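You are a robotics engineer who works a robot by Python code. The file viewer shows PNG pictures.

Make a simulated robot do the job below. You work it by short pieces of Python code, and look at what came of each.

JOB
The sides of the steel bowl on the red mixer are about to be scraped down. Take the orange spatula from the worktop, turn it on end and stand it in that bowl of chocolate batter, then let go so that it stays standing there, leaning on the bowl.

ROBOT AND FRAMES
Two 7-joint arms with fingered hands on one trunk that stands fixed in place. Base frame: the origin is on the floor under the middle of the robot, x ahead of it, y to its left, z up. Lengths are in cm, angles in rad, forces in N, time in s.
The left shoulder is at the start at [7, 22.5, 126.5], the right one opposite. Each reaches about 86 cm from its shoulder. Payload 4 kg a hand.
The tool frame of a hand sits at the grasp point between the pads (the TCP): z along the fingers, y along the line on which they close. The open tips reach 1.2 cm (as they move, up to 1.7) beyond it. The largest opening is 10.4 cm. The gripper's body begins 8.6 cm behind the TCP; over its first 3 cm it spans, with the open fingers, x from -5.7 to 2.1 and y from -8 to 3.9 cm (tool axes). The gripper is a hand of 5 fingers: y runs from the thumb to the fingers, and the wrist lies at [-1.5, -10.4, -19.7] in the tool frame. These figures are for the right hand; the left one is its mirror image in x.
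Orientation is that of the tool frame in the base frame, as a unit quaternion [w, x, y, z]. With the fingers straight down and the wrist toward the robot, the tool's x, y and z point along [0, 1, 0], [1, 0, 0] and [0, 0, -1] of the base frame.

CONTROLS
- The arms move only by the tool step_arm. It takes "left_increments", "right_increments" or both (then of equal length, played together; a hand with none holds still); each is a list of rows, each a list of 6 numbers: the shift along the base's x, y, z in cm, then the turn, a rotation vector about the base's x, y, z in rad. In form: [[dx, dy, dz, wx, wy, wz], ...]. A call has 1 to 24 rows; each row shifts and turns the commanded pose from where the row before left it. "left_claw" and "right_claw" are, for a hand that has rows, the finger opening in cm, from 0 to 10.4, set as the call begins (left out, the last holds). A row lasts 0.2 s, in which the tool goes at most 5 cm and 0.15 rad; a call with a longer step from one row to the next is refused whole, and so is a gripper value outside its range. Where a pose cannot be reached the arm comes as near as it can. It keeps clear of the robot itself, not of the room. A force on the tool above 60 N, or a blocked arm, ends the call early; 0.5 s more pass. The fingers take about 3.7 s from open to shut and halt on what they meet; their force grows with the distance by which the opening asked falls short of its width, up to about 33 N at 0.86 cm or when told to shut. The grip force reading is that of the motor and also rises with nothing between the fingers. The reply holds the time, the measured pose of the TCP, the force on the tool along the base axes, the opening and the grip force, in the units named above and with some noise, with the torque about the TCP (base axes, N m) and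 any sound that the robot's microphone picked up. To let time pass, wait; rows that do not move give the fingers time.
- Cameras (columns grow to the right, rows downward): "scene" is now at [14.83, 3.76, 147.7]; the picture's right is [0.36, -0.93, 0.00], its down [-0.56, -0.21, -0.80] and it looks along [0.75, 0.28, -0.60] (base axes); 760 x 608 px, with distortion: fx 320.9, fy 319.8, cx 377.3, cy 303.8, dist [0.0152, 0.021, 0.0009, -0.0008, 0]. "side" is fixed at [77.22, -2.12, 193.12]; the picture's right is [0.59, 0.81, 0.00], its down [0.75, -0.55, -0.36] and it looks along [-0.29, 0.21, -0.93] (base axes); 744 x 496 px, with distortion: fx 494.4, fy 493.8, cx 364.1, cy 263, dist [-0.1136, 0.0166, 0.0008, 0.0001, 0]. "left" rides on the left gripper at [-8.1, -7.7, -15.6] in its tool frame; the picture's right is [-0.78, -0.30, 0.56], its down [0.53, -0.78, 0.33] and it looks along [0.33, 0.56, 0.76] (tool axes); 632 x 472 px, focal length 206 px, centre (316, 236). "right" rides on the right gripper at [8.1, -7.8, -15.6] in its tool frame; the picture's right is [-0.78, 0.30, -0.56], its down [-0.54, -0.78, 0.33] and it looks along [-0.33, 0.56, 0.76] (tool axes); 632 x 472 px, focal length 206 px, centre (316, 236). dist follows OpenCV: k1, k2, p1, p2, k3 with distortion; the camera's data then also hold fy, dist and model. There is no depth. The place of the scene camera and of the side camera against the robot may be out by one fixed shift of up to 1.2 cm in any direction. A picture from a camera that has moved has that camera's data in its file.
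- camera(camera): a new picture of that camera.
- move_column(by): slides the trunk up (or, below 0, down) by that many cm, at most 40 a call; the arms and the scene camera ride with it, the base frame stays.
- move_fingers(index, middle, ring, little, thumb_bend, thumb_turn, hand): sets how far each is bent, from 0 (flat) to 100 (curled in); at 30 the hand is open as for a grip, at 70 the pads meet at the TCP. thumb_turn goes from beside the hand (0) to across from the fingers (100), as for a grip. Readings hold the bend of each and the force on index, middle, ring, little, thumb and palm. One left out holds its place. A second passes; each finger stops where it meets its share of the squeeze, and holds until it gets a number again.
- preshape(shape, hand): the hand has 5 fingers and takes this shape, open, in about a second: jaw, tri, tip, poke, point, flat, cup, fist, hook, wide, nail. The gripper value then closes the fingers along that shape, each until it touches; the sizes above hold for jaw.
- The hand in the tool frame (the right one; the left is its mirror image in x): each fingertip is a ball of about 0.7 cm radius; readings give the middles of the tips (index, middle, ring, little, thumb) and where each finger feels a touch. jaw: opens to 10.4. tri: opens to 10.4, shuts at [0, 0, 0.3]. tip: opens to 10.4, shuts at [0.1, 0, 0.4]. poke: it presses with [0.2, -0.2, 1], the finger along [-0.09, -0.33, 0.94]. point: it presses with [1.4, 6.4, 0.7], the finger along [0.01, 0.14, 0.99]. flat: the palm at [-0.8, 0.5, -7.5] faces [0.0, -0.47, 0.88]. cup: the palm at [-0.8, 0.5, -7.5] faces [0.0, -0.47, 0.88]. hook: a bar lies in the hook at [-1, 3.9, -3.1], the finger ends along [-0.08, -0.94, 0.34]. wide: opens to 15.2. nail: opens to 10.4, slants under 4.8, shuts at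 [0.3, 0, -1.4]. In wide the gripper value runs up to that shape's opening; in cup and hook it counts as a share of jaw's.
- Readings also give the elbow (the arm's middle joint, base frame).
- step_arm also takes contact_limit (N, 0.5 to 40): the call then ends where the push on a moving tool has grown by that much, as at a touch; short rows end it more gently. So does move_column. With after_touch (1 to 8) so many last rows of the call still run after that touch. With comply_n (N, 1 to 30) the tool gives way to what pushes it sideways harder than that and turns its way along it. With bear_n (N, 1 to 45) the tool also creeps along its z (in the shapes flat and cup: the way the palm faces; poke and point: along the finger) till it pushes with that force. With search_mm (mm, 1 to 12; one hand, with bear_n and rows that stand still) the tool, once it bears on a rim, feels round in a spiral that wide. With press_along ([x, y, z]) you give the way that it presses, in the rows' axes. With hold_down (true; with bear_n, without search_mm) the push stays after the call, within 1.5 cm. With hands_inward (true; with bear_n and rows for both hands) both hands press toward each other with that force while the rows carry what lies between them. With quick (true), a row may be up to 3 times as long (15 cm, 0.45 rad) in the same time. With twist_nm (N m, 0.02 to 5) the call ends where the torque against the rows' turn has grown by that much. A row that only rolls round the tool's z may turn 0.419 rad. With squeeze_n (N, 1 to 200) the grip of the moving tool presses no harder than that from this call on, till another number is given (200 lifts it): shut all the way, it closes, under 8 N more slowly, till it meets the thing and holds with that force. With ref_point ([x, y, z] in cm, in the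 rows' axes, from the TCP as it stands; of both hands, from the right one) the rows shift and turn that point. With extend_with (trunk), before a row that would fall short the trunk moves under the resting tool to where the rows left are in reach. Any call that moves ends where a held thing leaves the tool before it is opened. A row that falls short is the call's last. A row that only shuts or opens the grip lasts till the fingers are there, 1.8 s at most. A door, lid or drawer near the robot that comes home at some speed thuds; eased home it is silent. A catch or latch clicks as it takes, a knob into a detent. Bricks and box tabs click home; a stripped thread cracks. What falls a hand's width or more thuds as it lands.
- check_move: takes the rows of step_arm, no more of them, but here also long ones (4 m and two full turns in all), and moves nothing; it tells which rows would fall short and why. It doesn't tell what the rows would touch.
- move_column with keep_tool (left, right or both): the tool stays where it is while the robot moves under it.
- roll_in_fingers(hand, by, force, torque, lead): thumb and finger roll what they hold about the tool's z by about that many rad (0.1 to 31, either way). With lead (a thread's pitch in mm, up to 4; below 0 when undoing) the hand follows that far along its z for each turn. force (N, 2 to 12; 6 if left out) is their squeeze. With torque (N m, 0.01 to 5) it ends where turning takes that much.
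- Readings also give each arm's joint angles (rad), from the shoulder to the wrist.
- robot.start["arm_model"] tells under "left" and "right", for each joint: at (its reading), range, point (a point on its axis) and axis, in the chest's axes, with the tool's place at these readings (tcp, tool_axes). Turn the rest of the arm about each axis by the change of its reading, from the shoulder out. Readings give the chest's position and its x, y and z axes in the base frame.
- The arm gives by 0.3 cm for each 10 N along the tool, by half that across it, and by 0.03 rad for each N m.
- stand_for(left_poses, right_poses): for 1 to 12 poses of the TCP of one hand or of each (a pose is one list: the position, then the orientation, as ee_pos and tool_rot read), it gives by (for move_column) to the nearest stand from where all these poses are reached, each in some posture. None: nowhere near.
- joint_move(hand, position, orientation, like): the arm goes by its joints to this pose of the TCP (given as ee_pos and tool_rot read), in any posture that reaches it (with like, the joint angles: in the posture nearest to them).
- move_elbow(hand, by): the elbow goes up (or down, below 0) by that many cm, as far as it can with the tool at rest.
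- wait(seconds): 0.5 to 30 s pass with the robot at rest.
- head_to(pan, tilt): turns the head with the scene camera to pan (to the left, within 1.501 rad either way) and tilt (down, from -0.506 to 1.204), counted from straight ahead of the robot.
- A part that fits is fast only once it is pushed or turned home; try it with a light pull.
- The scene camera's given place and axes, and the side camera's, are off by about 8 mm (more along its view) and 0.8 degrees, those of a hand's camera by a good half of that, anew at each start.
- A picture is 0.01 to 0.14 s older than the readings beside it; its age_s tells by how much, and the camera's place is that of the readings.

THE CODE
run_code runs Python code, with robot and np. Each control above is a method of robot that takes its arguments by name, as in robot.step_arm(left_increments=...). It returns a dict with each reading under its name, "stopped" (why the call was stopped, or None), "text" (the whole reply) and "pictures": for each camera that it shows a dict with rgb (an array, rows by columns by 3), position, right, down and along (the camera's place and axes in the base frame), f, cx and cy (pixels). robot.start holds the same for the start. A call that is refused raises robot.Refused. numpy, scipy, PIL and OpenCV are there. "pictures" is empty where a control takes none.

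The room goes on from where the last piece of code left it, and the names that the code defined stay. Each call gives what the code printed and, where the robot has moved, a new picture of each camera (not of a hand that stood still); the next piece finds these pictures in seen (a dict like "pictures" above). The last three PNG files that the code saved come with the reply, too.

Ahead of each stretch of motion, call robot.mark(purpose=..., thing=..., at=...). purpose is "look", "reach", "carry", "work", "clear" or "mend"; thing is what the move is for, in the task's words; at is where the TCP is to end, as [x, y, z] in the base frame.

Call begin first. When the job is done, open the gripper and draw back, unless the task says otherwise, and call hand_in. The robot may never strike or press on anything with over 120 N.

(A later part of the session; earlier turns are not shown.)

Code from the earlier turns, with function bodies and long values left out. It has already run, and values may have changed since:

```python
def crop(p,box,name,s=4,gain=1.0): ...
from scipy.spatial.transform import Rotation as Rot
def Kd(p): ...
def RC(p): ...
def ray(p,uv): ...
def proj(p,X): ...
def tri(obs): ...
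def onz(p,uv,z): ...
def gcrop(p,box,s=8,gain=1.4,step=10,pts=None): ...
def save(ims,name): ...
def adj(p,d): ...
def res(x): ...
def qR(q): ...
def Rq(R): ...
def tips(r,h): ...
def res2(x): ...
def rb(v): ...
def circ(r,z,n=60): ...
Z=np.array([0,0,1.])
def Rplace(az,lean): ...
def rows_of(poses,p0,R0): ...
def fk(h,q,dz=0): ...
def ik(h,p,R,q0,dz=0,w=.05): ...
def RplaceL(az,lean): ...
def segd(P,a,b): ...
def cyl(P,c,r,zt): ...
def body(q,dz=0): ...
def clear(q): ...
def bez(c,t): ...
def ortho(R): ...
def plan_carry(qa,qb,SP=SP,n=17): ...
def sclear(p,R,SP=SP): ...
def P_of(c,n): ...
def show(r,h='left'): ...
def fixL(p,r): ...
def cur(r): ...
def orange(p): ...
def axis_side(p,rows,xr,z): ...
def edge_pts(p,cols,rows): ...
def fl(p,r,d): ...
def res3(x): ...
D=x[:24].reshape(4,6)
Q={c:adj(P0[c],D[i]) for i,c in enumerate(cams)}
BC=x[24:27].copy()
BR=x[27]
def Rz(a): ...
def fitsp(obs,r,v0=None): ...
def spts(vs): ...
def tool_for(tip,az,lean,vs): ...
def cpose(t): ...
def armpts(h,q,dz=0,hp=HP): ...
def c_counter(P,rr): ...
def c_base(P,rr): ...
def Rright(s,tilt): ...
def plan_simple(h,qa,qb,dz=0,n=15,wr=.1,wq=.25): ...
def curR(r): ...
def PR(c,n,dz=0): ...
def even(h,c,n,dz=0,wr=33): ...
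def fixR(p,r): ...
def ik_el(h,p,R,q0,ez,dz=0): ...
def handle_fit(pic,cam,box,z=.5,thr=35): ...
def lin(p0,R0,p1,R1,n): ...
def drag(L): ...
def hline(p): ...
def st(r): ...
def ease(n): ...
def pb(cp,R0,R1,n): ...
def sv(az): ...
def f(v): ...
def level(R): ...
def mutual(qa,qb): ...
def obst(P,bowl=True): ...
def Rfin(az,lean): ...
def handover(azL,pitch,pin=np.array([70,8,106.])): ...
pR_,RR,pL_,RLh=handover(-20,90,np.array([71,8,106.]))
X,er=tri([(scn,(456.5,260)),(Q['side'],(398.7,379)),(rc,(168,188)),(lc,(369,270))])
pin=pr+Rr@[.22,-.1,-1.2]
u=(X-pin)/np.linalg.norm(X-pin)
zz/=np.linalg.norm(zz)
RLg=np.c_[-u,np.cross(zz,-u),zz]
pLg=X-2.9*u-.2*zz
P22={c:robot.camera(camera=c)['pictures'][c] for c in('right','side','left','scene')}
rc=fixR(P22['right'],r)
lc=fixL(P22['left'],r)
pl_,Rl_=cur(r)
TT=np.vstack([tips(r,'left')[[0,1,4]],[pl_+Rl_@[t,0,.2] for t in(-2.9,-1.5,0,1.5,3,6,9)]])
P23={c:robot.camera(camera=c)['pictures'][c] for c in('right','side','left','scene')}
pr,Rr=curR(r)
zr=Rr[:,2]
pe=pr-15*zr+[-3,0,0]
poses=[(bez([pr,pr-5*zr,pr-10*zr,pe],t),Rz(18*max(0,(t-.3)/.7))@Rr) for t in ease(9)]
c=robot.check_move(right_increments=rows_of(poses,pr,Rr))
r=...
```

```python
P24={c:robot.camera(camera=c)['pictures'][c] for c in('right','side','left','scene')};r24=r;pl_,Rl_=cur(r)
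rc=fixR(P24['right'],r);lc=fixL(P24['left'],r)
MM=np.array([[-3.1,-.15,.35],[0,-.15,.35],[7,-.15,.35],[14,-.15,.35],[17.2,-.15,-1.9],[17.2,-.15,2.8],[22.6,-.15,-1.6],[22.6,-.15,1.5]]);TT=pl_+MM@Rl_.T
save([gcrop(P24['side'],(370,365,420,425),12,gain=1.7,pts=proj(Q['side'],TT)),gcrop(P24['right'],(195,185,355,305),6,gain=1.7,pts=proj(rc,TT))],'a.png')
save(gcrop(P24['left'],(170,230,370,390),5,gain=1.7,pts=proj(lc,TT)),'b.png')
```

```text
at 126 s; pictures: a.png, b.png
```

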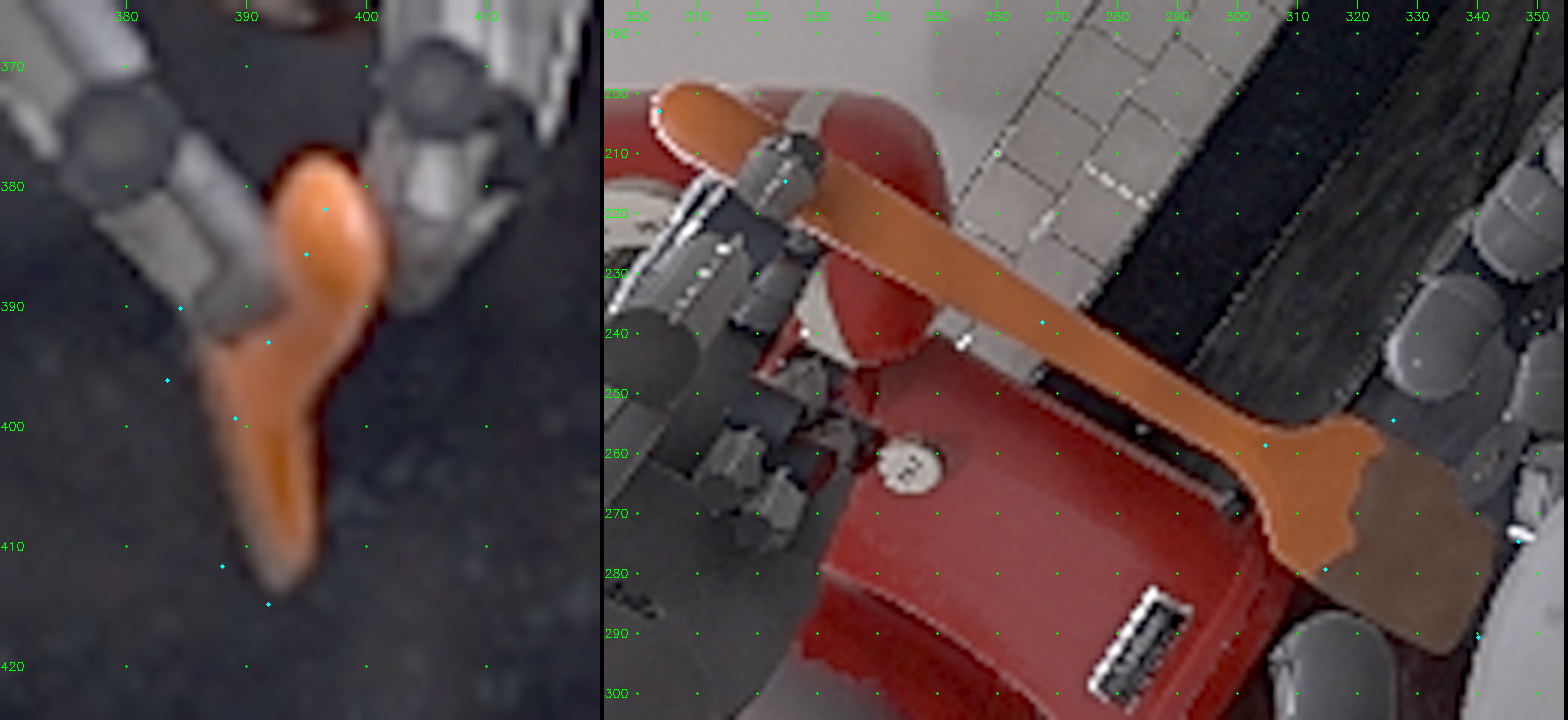

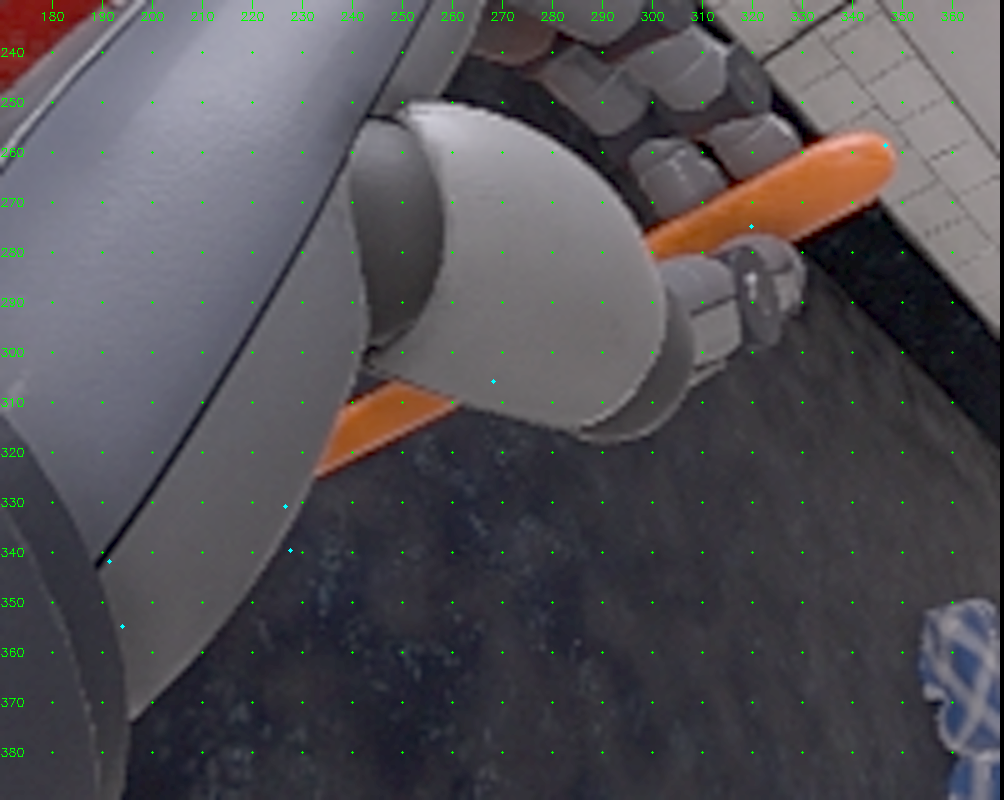

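```python
RsL=Rot.from_rotvec([0,np.radians(.9),np.radians(2.4)]).as_matrix();g0=np.array([0,-.15,.35]);tipT=g0+RsL@[22.3,0,0]
SPL=g0+np.array([[-3.1,0,0],[5,0,0],[10,0,0],[14,0,0],[17,0,2.6],[17,0,-2.3],[22.3,0,2.3],[22.3,0,-2.2]])@RsL.T
def toolL(tip,az,lean):
    R=Rfin(az,lean)[0]@RsL.T;return tip-R@tipT,R
AZ=55;d=sv(AZ)
def tip_at(z,lean,rr): return np.r_[BC[:2],z]-(rr-(BC[2]-z)*np.tan(np.radians(lean)))*d
ph,Rh=toolL(tip_at(112,8,8.0),AZ,8);pm_,Rm2=toolL(tip_at(102,16,9.3),AZ,16);pf,Rf=toolL(tip_at(93.5,20,10.6),AZ,20)
posesC=pb([pl_,pl_+[-5,.5,10],ph+[2.5,-11,2.5],ph],Rl_,Rh,22)
q=np.array(r['left_joint angles']);qr=np.array(r['right_joint angles'])
for i,(p,R) in enumerate(posesC+[(pm_,Rm2),(pf,Rf)]):
    q,er=ik('left',p,R,q)
    if i%2 or i>20:print(q,p,p+R@tipT,clear(q),sclear(p,R,SPL),mutual(q,qr))
print(robot.check_move(left_increments=rows_of(posesC[1::2]+lin(ph,Rh,pm_,Rm2,4)+lin(pm_,Rm2,pf,Rf,4)+[(pf-6*Rf[:,2]+[0,0,1],Rf),(pf-10*Rf[:,2]-4*d+[0,0,6],Rf)],pl_,Rl_))['text'])
```

```text
[ 0.74  0.21 -0.82  1.68 -0.71 -1.26  2.73] [ 70.     8.38 117.3 ] [70.9   8.27 95.02] ('knob', np.float64(4.9)) ('top', 3.9) 11.6
[ 0.76  0.25 -0.8   1.79 -0.64 -1.29  2.64] [ 68.46   9.12 120.14] [69.44  9.25 97.87] ('knob', np.float64(4.3)) ('top', 6.7) 14.6
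[ 0.77  0.31 -0.77  1.91 -0.56 -1.33  2.56] [ 66.7   10.51 123.14] [ 67.78  10.9  100.88] ('knob', np.float64(3.8)) ('top', 9.7) 18.0
[ 0.79  0.37 -0.72  2.02 -0.46 -1.36  2.48] [ 64.89  12.44 125.96] [ 66.07  13.09 103.71] ('knob', np.float64(4.8)) ('knob', 9.7) 21.7
[ 0.8   0.45 -0.66  2.12 -0.34 -1.38  2.42] [ 63.09  14.83 128.53] [ 64.38  15.74 106.3 ] ('head', np.float64(5.8)) ('knob', 8.9) 25.5
[ 0.8   0.55 -0.58  2.21 -0.21 -1.38  2.38] [ 61.34  17.6  130.75] [ 62.74  18.76 108.53] ('head', np.float64(5.2)) ('knob', 7.9) 29.4
[ 0.79  0.66 -0.49  2.27 -0.07 -1.35  2.35] [ 59.7   20.65 132.52] [ 61.22  22.06 110.33] ('head', np.float64(4.3)) ('bowl', 6.8) 33.0
[ 0.75  0.79 -0.37  2.31  0.08 -1.29  2.34] [ 58.21  23.91 133.77] [ 59.86  25.56 111.6 ] ('head', np.float64(3.6)) ('bowl', 4.5) 36.2
[ 0.65  0.92 -0.24  2.33  0.21 -1.17  2.34] [ 56.92  27.29 134.4 ] [ 58.71  29.18 112.26] ('head', np.float64(3.6)) ('bowl', 3.5) 39.2
[ 0.5   1.04 -0.07  2.32  0.32 -1.03  2.34] [ 55.96  30.45 134.36] [ 57.87  32.57 112.25] ('head', np.float64(4.3)) ('bowl', 3.5) 41.6
[ 0.4   1.09  0.02  2.31  0.36 -0.95  2.34] [ 55.58  31.98 134.09] [ 57.56  34.2  112.  ] ('head', np.float64(4.7)) ('bowl', 3.3) 42.7
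[-0.    0.82  0.09  2.33 -0.05 -0.67  2.25] [ 54.44  30.36 123.47] [ 58.17  35.07 102.  ] ('beat', np.float64(3.7)) ('bowl', -3.9) 35.6
[-0.15  0.58  0.11  2.17 -0.28 -0.32  2.18] [ 54.91  31.02 114.5 ] [59.49 36.95 93.5 ] ('bowl', np.float64(1.1)) ('bowl', -6.1) 33.0
every row is in reach
left fingertips at the last pose, as now bent (base frame): [[45.0, 33.8, 121.5], [45.3, 34.3, 119.8], [39.2, 37.6, 117.8], [39.0, 38.1, 116.6], [43.8, 32.4, 120.0]]
at 126 s; pictures: scene, side
```

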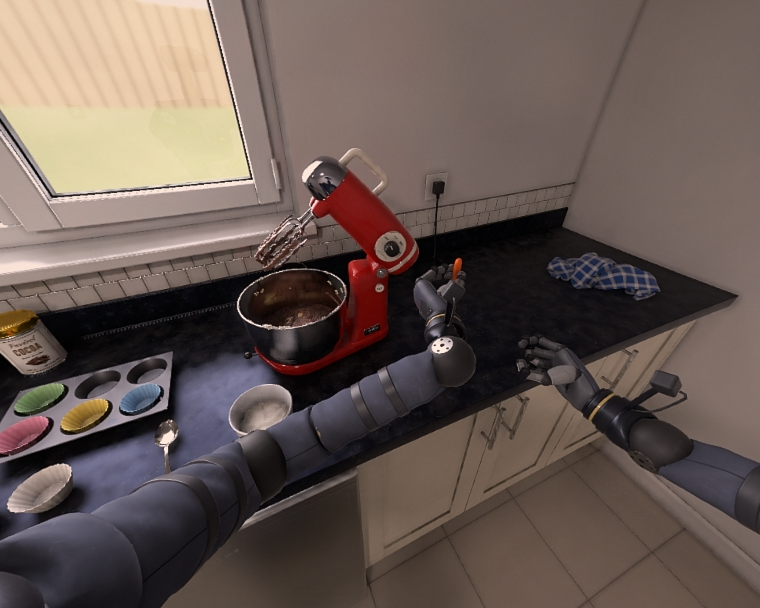

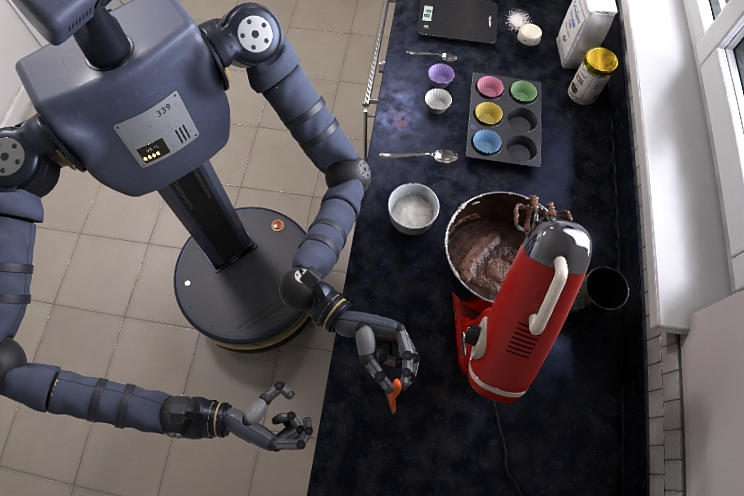

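```python
posesC=pb([pl_,pl_+[-7,0,10],ph+[1,-11,2.5],ph],Rl_,Rh,20)
robot.mark(purpose='carry',thing='orange spatula',at=[float(v) for v in ph])
r=robot.step_arm(left_increments=rows_of(posesC,pl_,Rl_));show(r)
def look():
    global PP
    PP={c:robot.camera(camera=c)['pictures'][c] for c in('right','side','left','scene')};p,R=cur(r)
    TT=np.vstack([p+SPL@R.T,circ(BR,BC[2],36)])
    save([gcrop(PP['side'],(420,185,540,320),6,gain=1.6,pts=proj(Q['side'],TT)),gcrop(PP['scene'],(225,170,385,380),4,gain=1.6,step=20,pts=proj(adj(PP['scene'],D[0]),TT))],'a.png')
    save([gcrop(PP['right'],(40,230,280,400),4,gain=1.7,step=20,pts=proj(fixR(PP['right'],r),TT)),gcrop(PP['left'],(200,220,370,350),4,gain=1.7,step=20,pts=proj(fixL(PP['left'],r),TT[:8]))],'b.png')
    print('tip',p+R@tipT)
look()
```

```text
stopped None t 130.2
  left_ee_pos [55.38, 31.85, 134.18]
  left_tool_rot [0.689, 0.244, 0.657, -0.181]
  left_wrist_force [0.4, 0.3, 0.0]
  left_torque [-0.01, -0.01, -0.04]
  left_gripper_width 0.84
  left_gripper_force 12.2
  left_shape tri
  left_bend [69.0, 69.0, 100.0, 100.0, 66.0, 100.0]
  left_finger forces [5.5, 5.0, 0.0, 0.0, 10.6, 0.0]
  left_fingertips [[-0.88, 0.89, 0.38], [0.87, 0.92, 0.31], [2.45, -0.41, -6.63], [3.67, -0.55, -7.05], [0.01, -1.23, 0.22]]
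  left_touch [[-0.94, 0.33, 0.39], [0.99, 0.56, 0.39], None, None, [-0.04, -0.68, 0.31]]
  left_joint angles [0.394, 1.073, 0.03, 2.311, 0.363, -0.958, 2.323]
  left_elbow [15.15, 51.54, 112.57]
  chest position [0.07, 0.08, 126.54]
tip [ 57.39  34.08 112.09]
at 130 s; pictures: scene, left, side, a.png, b.png
```

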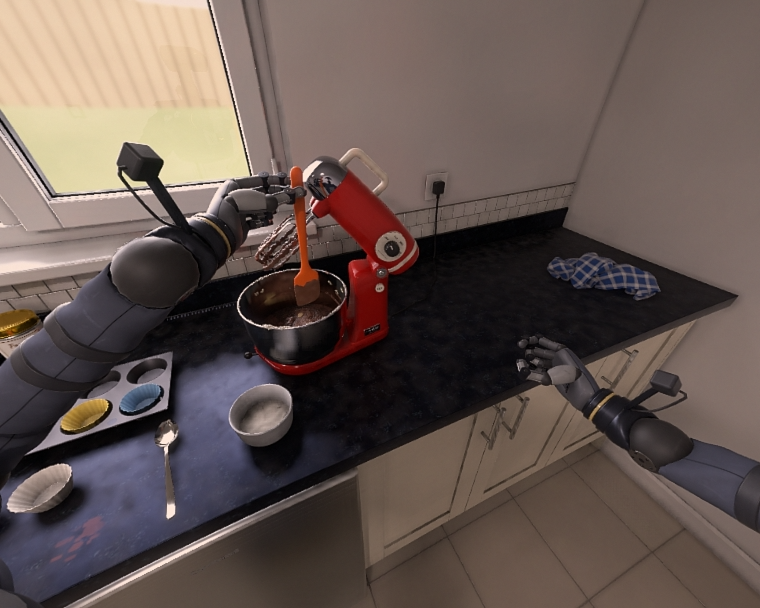

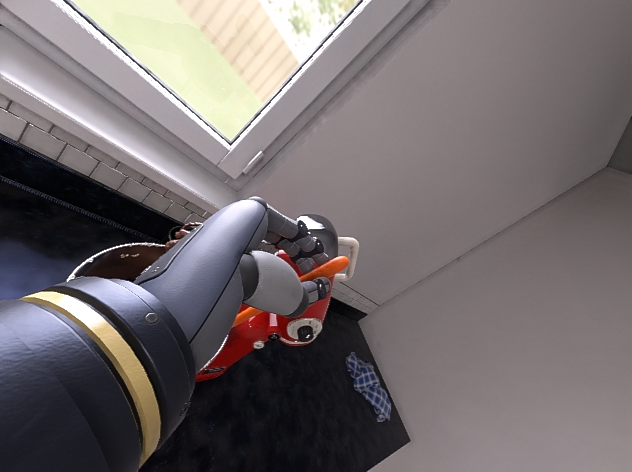

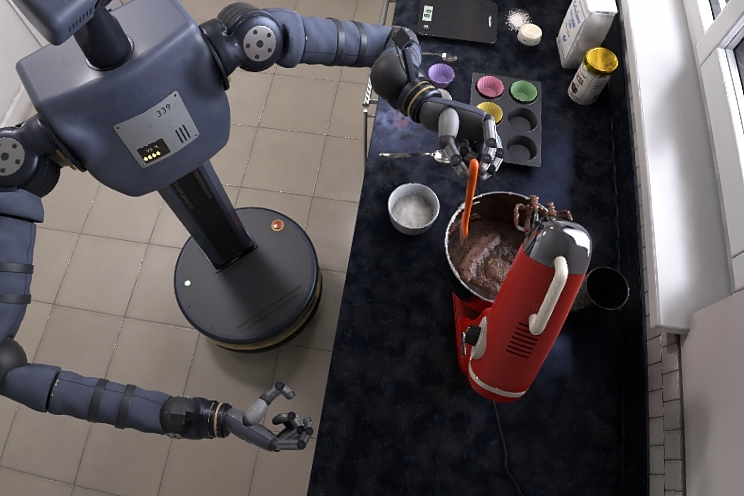

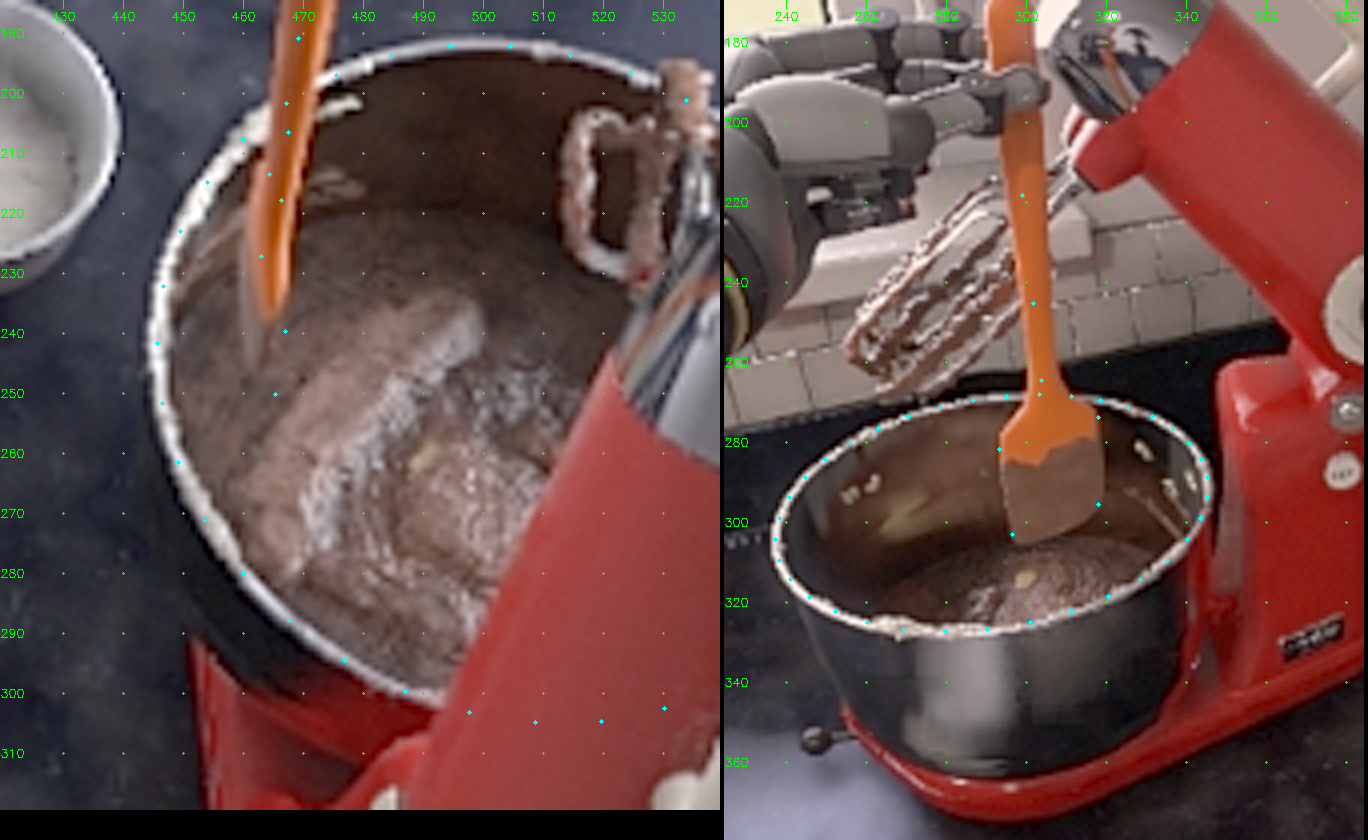

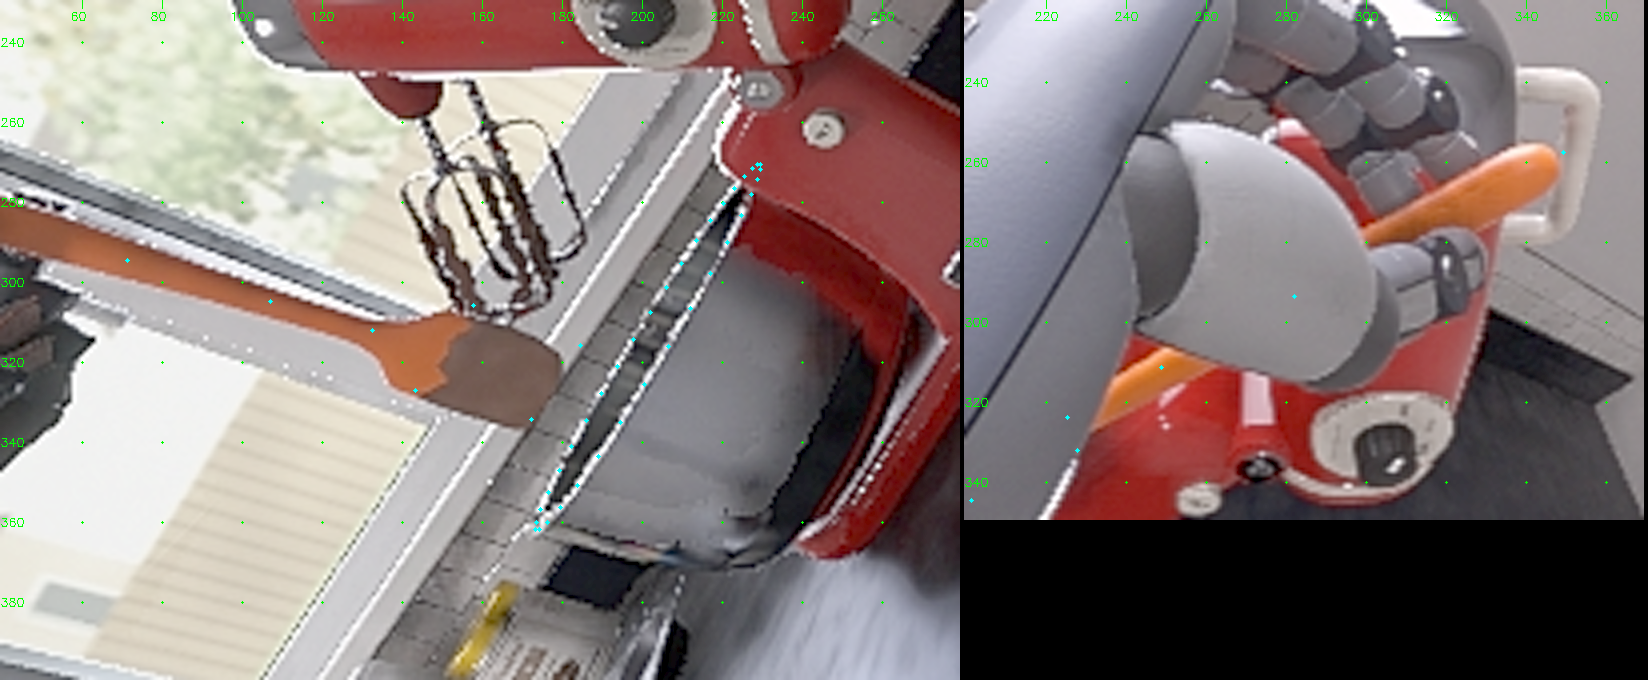

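```python
pl_,Rl_=cur(r)
pm_,Rm2=toolL(tip_at(100.5,17,9.0),AZ,17)
robot.mark(purpose='carry',thing='orange spatula',at=[float(v) for v in pf+[0,0,1]])
r=robot.step_arm(left_increments=rows_of(pb([pl_,pl_+(pm_-pl_)/3,pl_+(pm_-pl_)*2/3,pm_],Rl_,Rm2,10),pl_,Rl_));show(r)
if r['stopped'] is None and np.linalg.norm(r['left_wrist_force'])<2.5:
    pl_,Rl_=cur(r);pe,Re=toolL(tip_at(93.3,18,9.5),AZ,18)
    r=robot.step_arm(left_increments=rows_of(lin(pl_,Rl_,pe,Re,22),pl_,Rl_),contact_limit=2);show(r)
look()
```

```text
stopped None t 132.5
  left_ee_pos [54.79, 30.9, 121.85]
  left_tool_rot [0.702, 0.293, 0.636, -0.129]
  left_wrist_force [0.1, -0.5, 0.4]
  left_torque [-0.02, -0.01, 0.01]
  left_gripper_width 0.68
  left_gripper_force 12.3
  left_shape tri
  left_bend [70.0, 69.0, 100.0, 100.0, 66.0, 100.0]
  left_finger forces [5.6, 4.8, 0.1, 0.0, 10.5, 0.1]
  left_fingertips [[-0.94, 0.77, 0.36], [0.87, 0.92, 0.31], [2.45, -0.41, -6.63], [3.67, -0.55, -7.05], [0.07, -1.26, 0.29]]
  left_touch [[-0.88, 0.34, 0.41], [0.94, 0.45, 0.41], None, None, [0.13, -0.82, 0.37]]
  left_joint angles [-0.038, 0.789, 0.094, 2.29, -0.115, -0.593, 2.265]
  left_elbow [8.0, 46.15, 103.54]
  chest position [0.06, 0.06, 126.59]
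stopped stopped in row 17 (left hand): the force on the tool changed by as much as was asked; the commanded pose now lies on the row's line, as far along as the tool got t 136.4
  left_ee_pos [55.43, 31.66, 116.79]
  left_tool_rot [0.701, 0.3, 0.635, -0.123]
  left_wrist_force [-0.8, 0.1, 1.2]
  left_torque [-0.03, 0.0, -0.01]
  left_gripper_width 0.64
  left_gripper_force 11.7
  left_shape tri
  left_bend [70.0, 69.0, 100.0, 100.0, 66.0, 100.0]
  left_finger forces [5.5, 4.6, 0.1, 0.0, 10.2, 0.0]
  left_fingertips [[-0.94, 0.77, 0.36], [0.87, 0.92, 0.31], [2.45, -0.41, -6.63], [3.67, -0.55, -7.05], [-0.05, -1.31, 0.37]]
  left_touch [[-0.84, 0.27, 0.58], [0.9, 0.43, 0.37], None, None, [0.01, -0.82, 0.42]]
  left_joint angles [-0.112, 0.689, 0.094, 2.197, -0.23, -0.429, 2.26]
  left_elbow [6.29, 43.57, 101.16]
  chest position [-0.02, 0.04, 126.53]
tip [59.5  36.93 95.51]
at 136 s; pictures: scene, left, side, a.png, b.png
```

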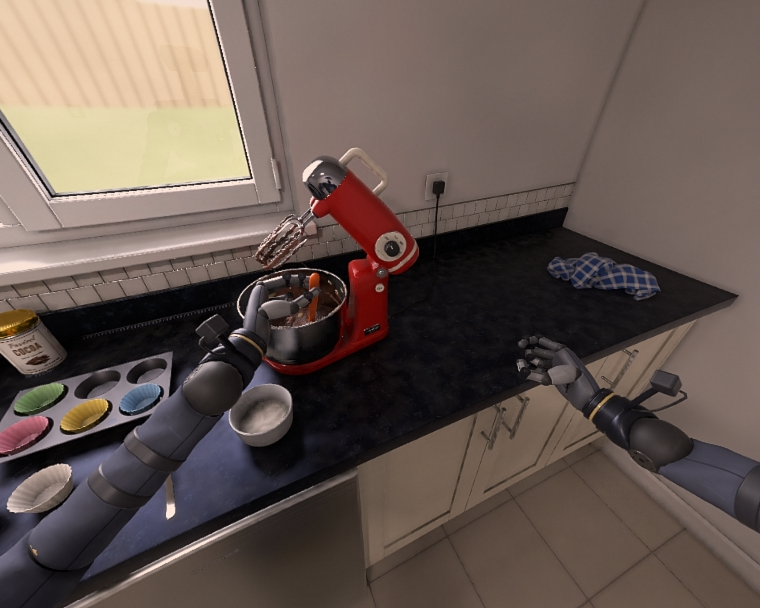

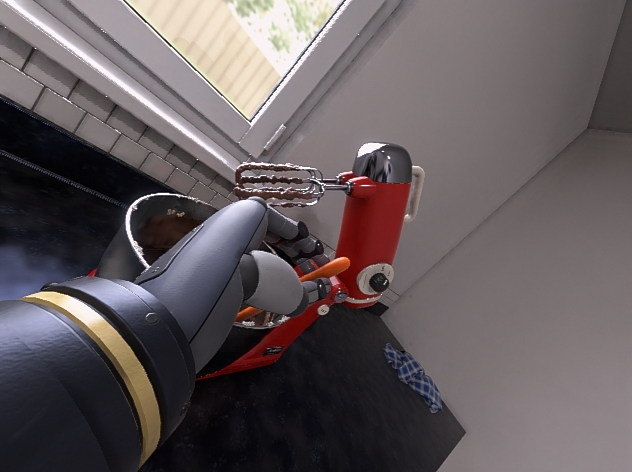

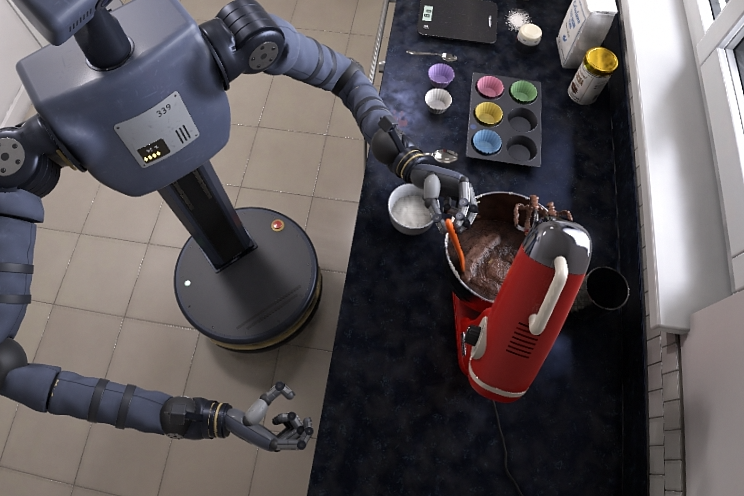

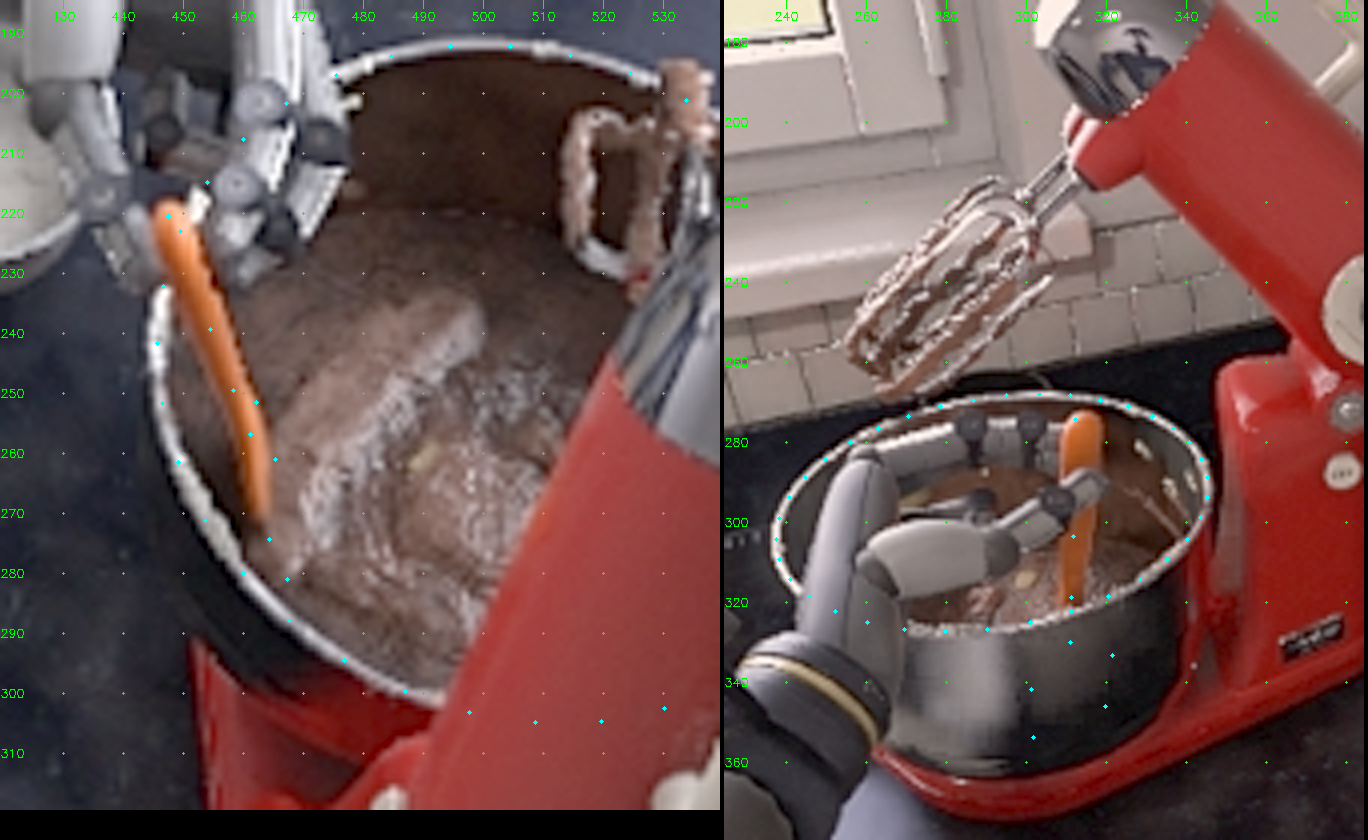

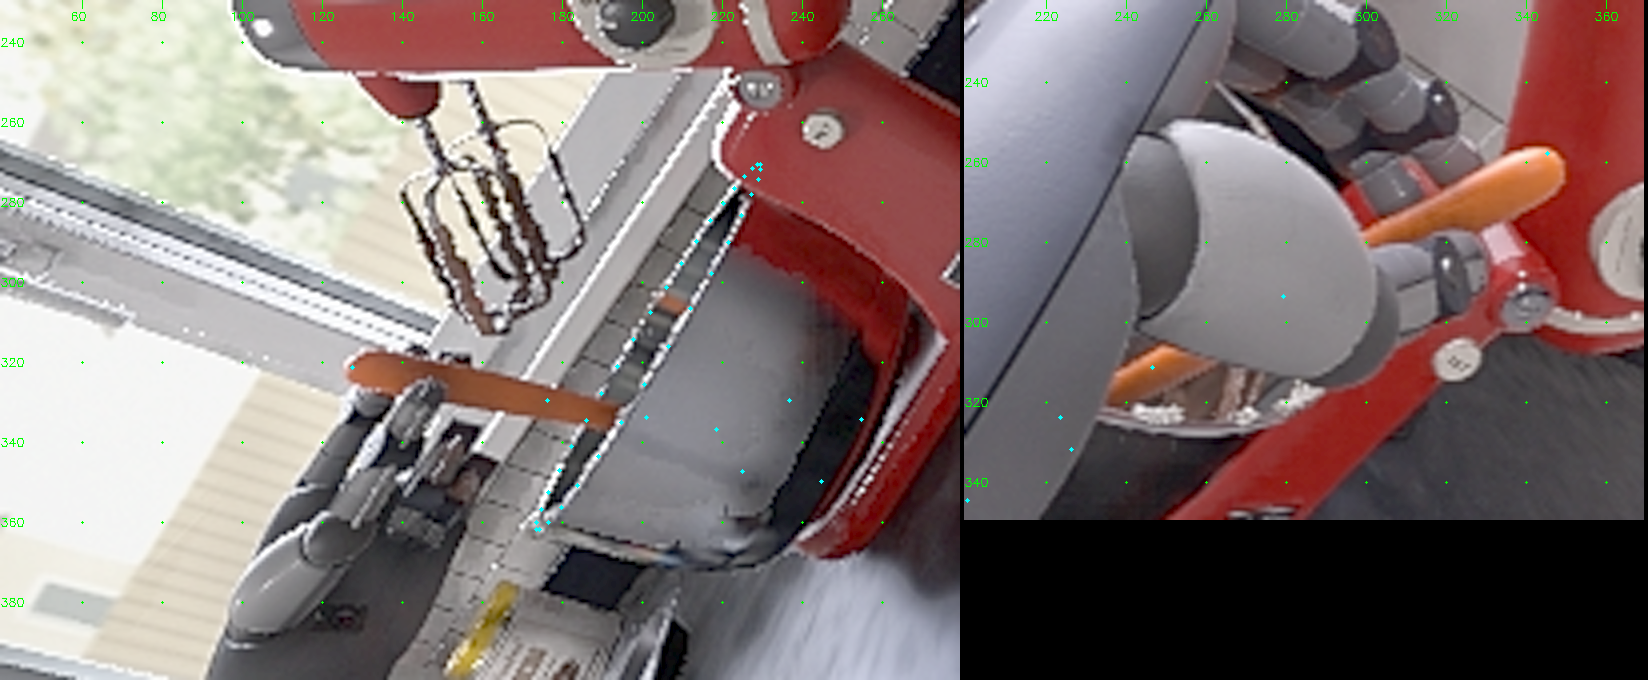

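```python
pl_,Rl_=cur(r);ax=Rl_@RsL[:,0]
r=robot.step_arm(left_increments=[[float(v) for v in np.r_[.15*ax,0,0,0]]]*8,contact_limit=3);show(r);p,R=cur(r);print(p+R@tipT,r['text'][-260:])
```

```text
stopped stopped in row 3 (left hand): the force on the tool changed by as much as was asked; the commanded pose now lies on the row's line, as far along as the tool got t 137.6
  left_ee_pos [55.41, 31.71, 116.77]
  left_tool_rot [0.701, 0.3, 0.635, -0.123]
  left_wrist_force [-0.1, -1.0, 1.7]
  left_torque [-0.01, -0.02, 0.03]
  left_gripper_width 0.64
  left_gripper_force 12.2
  left_shape tri
  left_bend [70.0, 69.0, 100.0, 100.0, 66.0, 100.0]
  left_finger forces [5.5, 4.8, 0.0, 0.0, 10.3, 0.0]
  left_fingertips [[-0.94, 0.77, 0.36], [0.87, 0.92, 0.31], [2.45, -0.41, -6.63], [3.67, -0.55, -7.05], [-0.05, -1.31, 0.37]]
  left_touch [[-0.76, 0.29, 0.52], [0.91, 0.42, 0.37], None, None, [-0.02, -0.79, 0.39]]
  left_joint angles [-0.113, 0.688, 0.098, 2.196, -0.229, -0.426, 2.257]
  left_elbow [6.52, 43.62, 100.86]
  chest position [-0.04, 0.02, 126.53]
[59.48 36.98 95.49] s: [[1.0, 0.0, 0.0001], [0.0, 1.0, 0.0002], [-0.0001, -0.0002, 1.0]]
head pan, tilt: [0.361, 0.646]
stopped in row 3 (left hand): the force on the tool changed by as much as was asked; the commanded pose now lies on the row's line, as far along as the tool got
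at 138 s; pictures: scene, side
```

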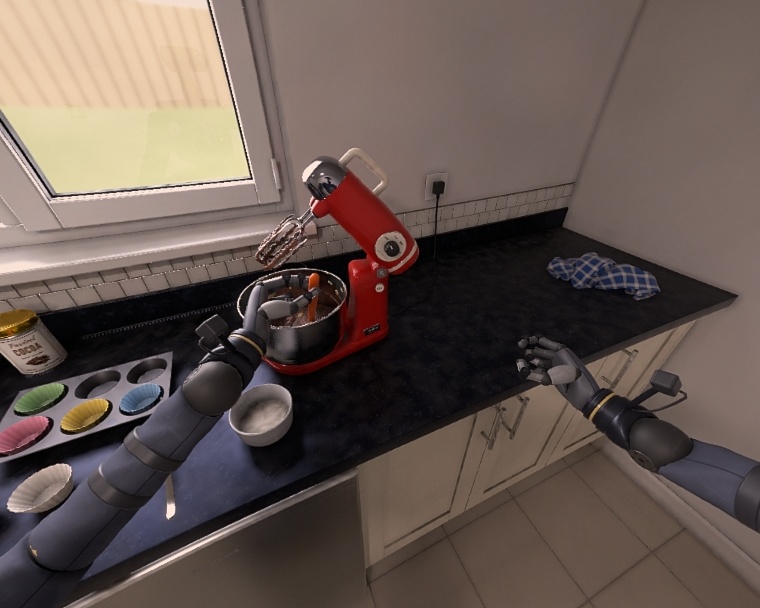

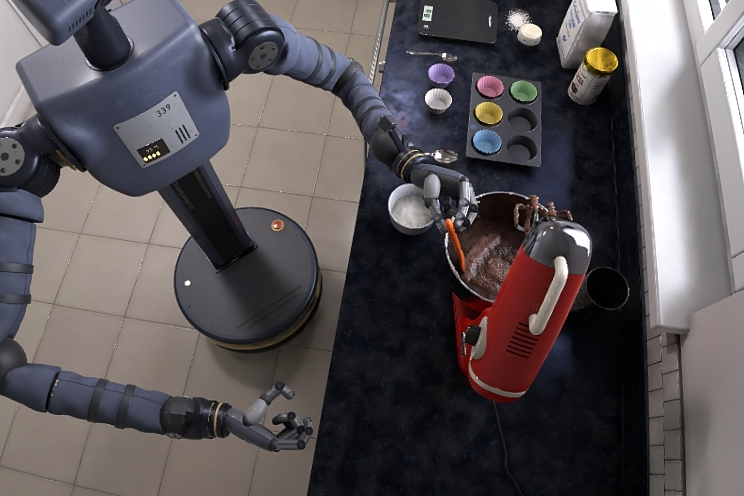

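```python
pl_,Rl_=cur(r);tp=pl_+Rl_@tipT;w=np.cross(d,Z)*np.radians(.6)
pend=tp+Rot.from_rotvec(w*8).as_matrix()@(pl_-tp)
robot.mark(purpose='carry',thing='orange spatula',at=[float(v) for v in pend])
r=robot.step_arm(left_increments=[[0,0,0]+[float(v) for v in w]]*9,ref_point=[float(v) for v in tp-pl_],contact_limit=1.8);show(r)
p,R=cur(r);ax=R@RsL[:,0];g=p+R@g0;xr=g+ax*(BC[2]-g[2])/ax[2];print('r at rim',np.linalg.norm(xr[:2]-BC[:2]),'lean',np.degrees(np.arccos(-ax[2])))
look()
```

```text
stopped stopped in row 3 (left hand): the force on the tool changed by as much as was asked; the commanded pose now lies on the row's line, as far along as the tool got t 138.6
  left_ee_pos [55.38, 31.5, 116.7]
  left_tool_rot [0.702, 0.305, 0.633, -0.117]
  left_wrist_force [0.1, -0.6, 2.6]
  left_torque [0.01, -0.03, -0.01]
  left_gripper_width 0.64
  left_gripper_force 12.0
  left_shape tri
  left_bend [69.0, 69.0, 100.0, 100.0, 66.0, 100.0]
  left_finger forces [5.6, 4.4, 0.0, 0.0, 10.0, 0.1]
  left_fingertips [[-0.83, 0.77, 0.44], [0.87, 0.92, 0.31], [2.45, -0.41, -6.63], [3.67, -0.55, -7.05], [-0.05, -1.31, 0.37]]
  left_touch [[-0.8, 0.42, 0.47], [0.85, 0.33, 0.41], None, None, [-0.01, -0.75, 0.44]]
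  left_joint angles [-0.115, 0.679, 0.101, 2.192, -0.239, -0.41, 2.25]
  left_elbow [6.06, 43.27, 101.1]
  chest position [-0.05, 0.02, 126.53]
r at rim 9.350806430352097 lean 18.662993035989118
tip [59.63 37.06 95.54]
at 139 s; pictures: scene, side, a.png, b.png
```

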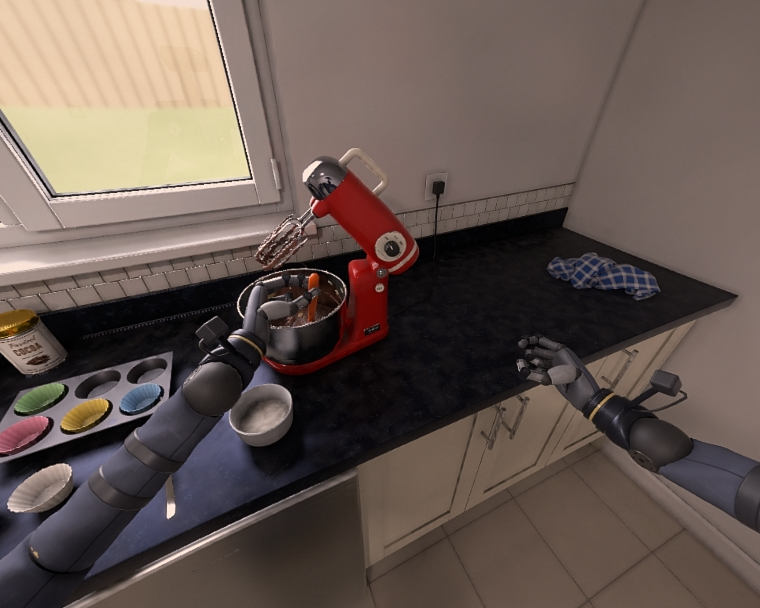

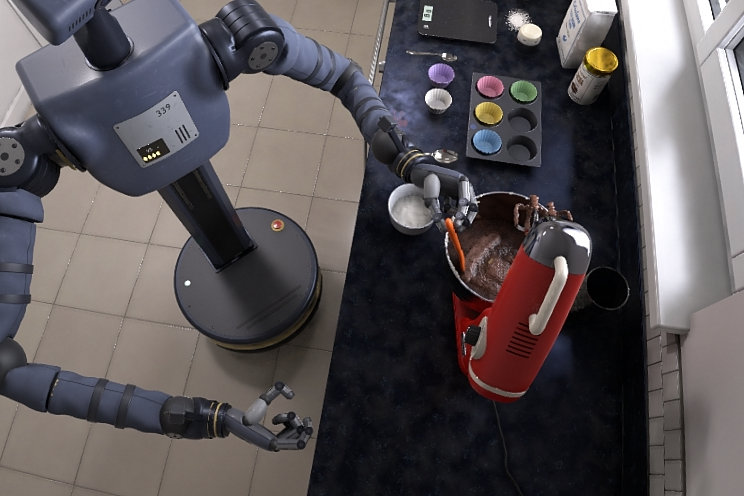

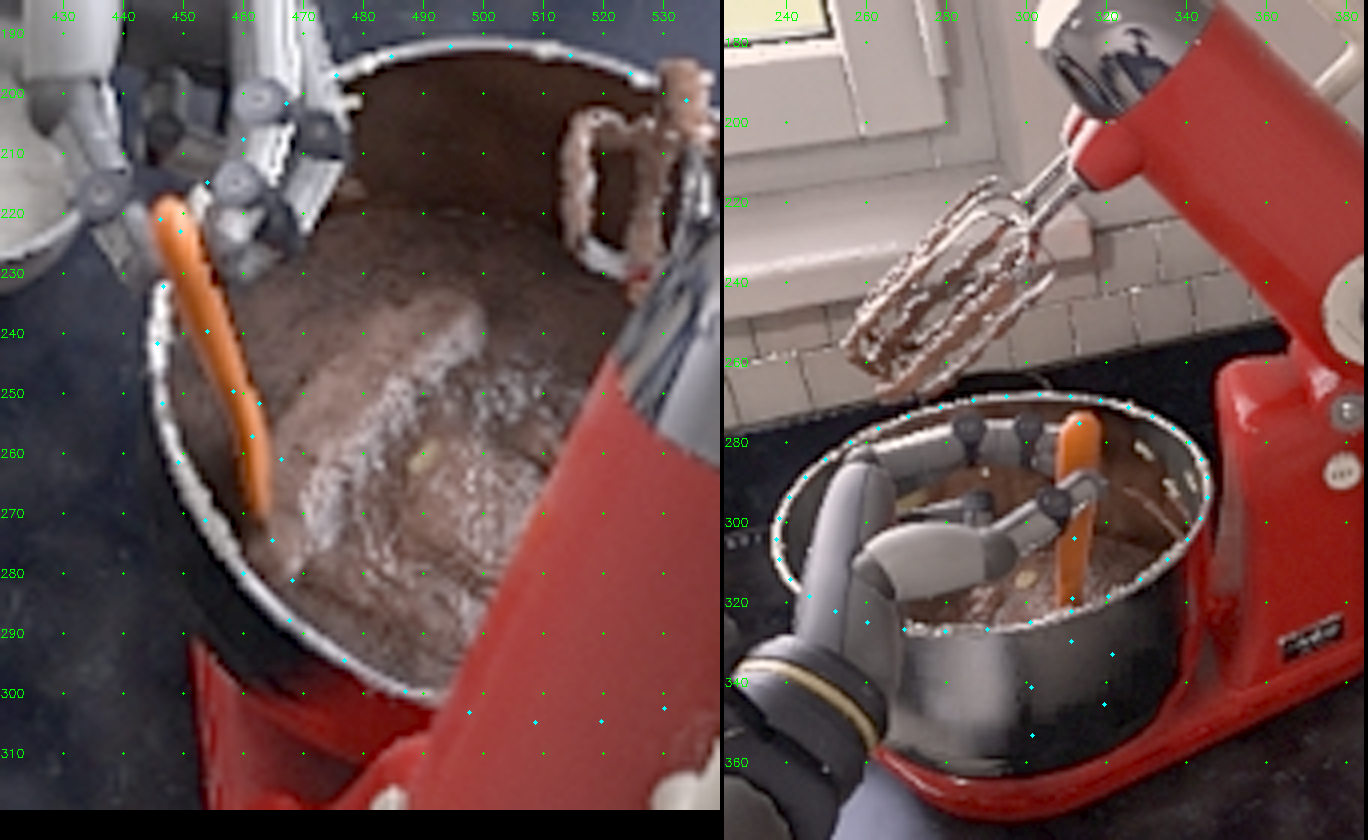

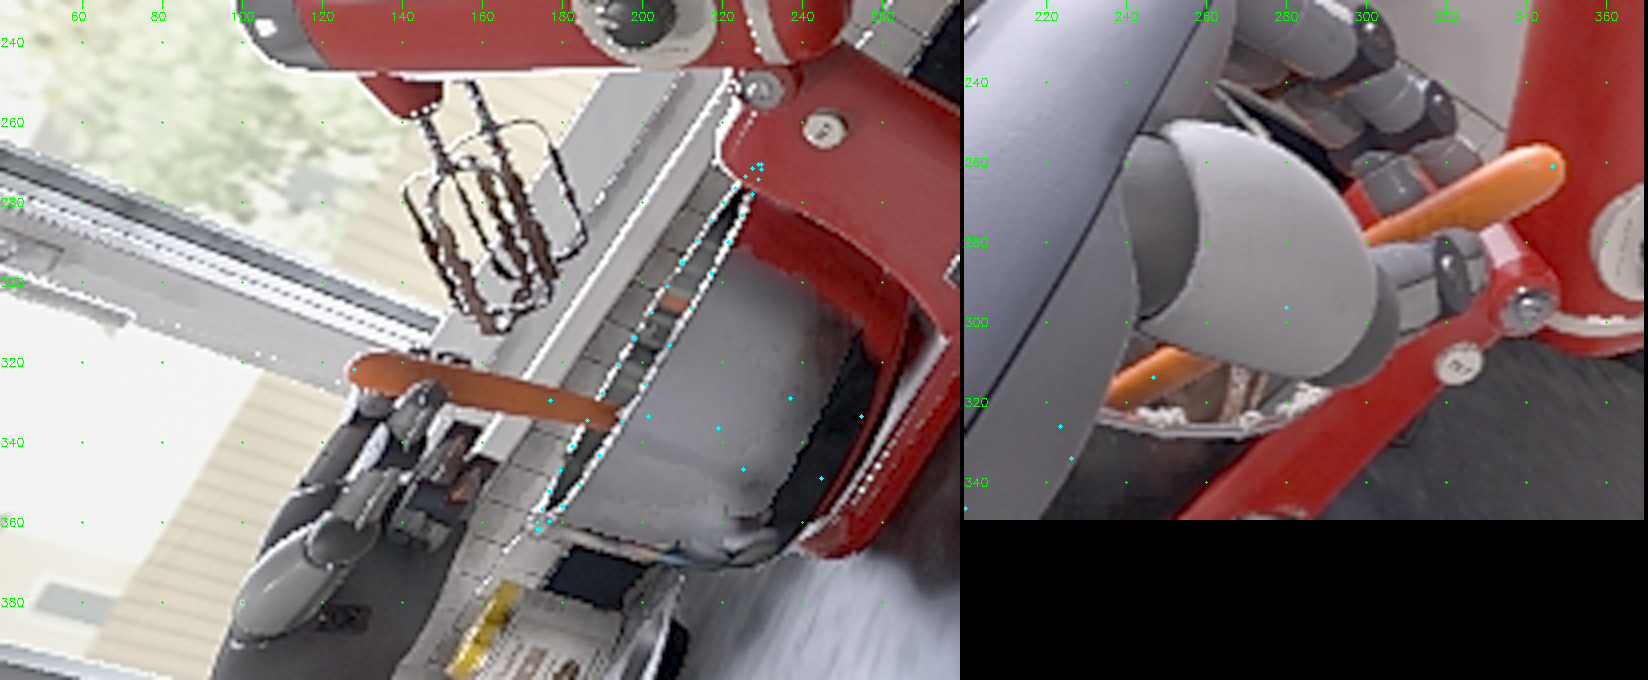

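```python
pl_,Rl_=cur(r);tp=pl_+Rl_@tipT;w=np.cross(d,Z)*np.radians(.75)
r=robot.step_arm(left_increments=[[0,0,dz]+[float(v) for v in w] for dz in(.06,.04,.02,.01,0,0)],ref_point=[float(v) for v in tp-pl_],contact_limit=4);show(r)
p,R=cur(r);ax=R@RsL[:,0];g=p+R@g0;xr=g+ax*(BC[2]-g[2])/ax[2];print('r at rim',np.linalg.norm(xr[:2]-BC[:2]),'lean',np.degrees(np.arccos(-ax[2])))
look()
```

```text
stopped None t 140.1
  left_ee_pos [54.45, 30.27, 116.26]
  left_tool_rot [0.706, 0.33, 0.62, -0.091]
  left_wrist_force [0.6, -0.2, 1.1]
  left_torque [-0.02, 0.0, -0.03]
  left_gripper_width 0.58
  left_gripper_force 12.0
  left_shape tri
  left_bend [69.0, 69.0, 100.0, 100.0, 67.0, 100.0]
  left_finger forces [5.7, 4.3, 0.1, 0.1, 10.0, 0.0]
  left_fingertips [[-0.86, 0.74, 0.38], [0.92, 0.97, 0.41], [2.45, -0.41, -6.63], [3.67, -0.55, -7.05], [-0.05, -1.31, 0.37]]
  left_touch [[-0.89, 0.43, 0.49], [1.05, 0.42, 0.42], None, None, [0.06, -0.74, 0.37]]
  left_joint angles [-0.145, 0.609, 0.103, 2.206, -0.326, -0.349, 2.201]
  left_elbow [4.77, 41.6, 99.59]
  chest position [-0.03, 0.03, 126.52]
r at rim 10.36325157748455 lean 23.077930412548966
tip [59.65 37.12 95.7 ]
at 140 s; pictures: scene, left, side, a.png, b.png
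```

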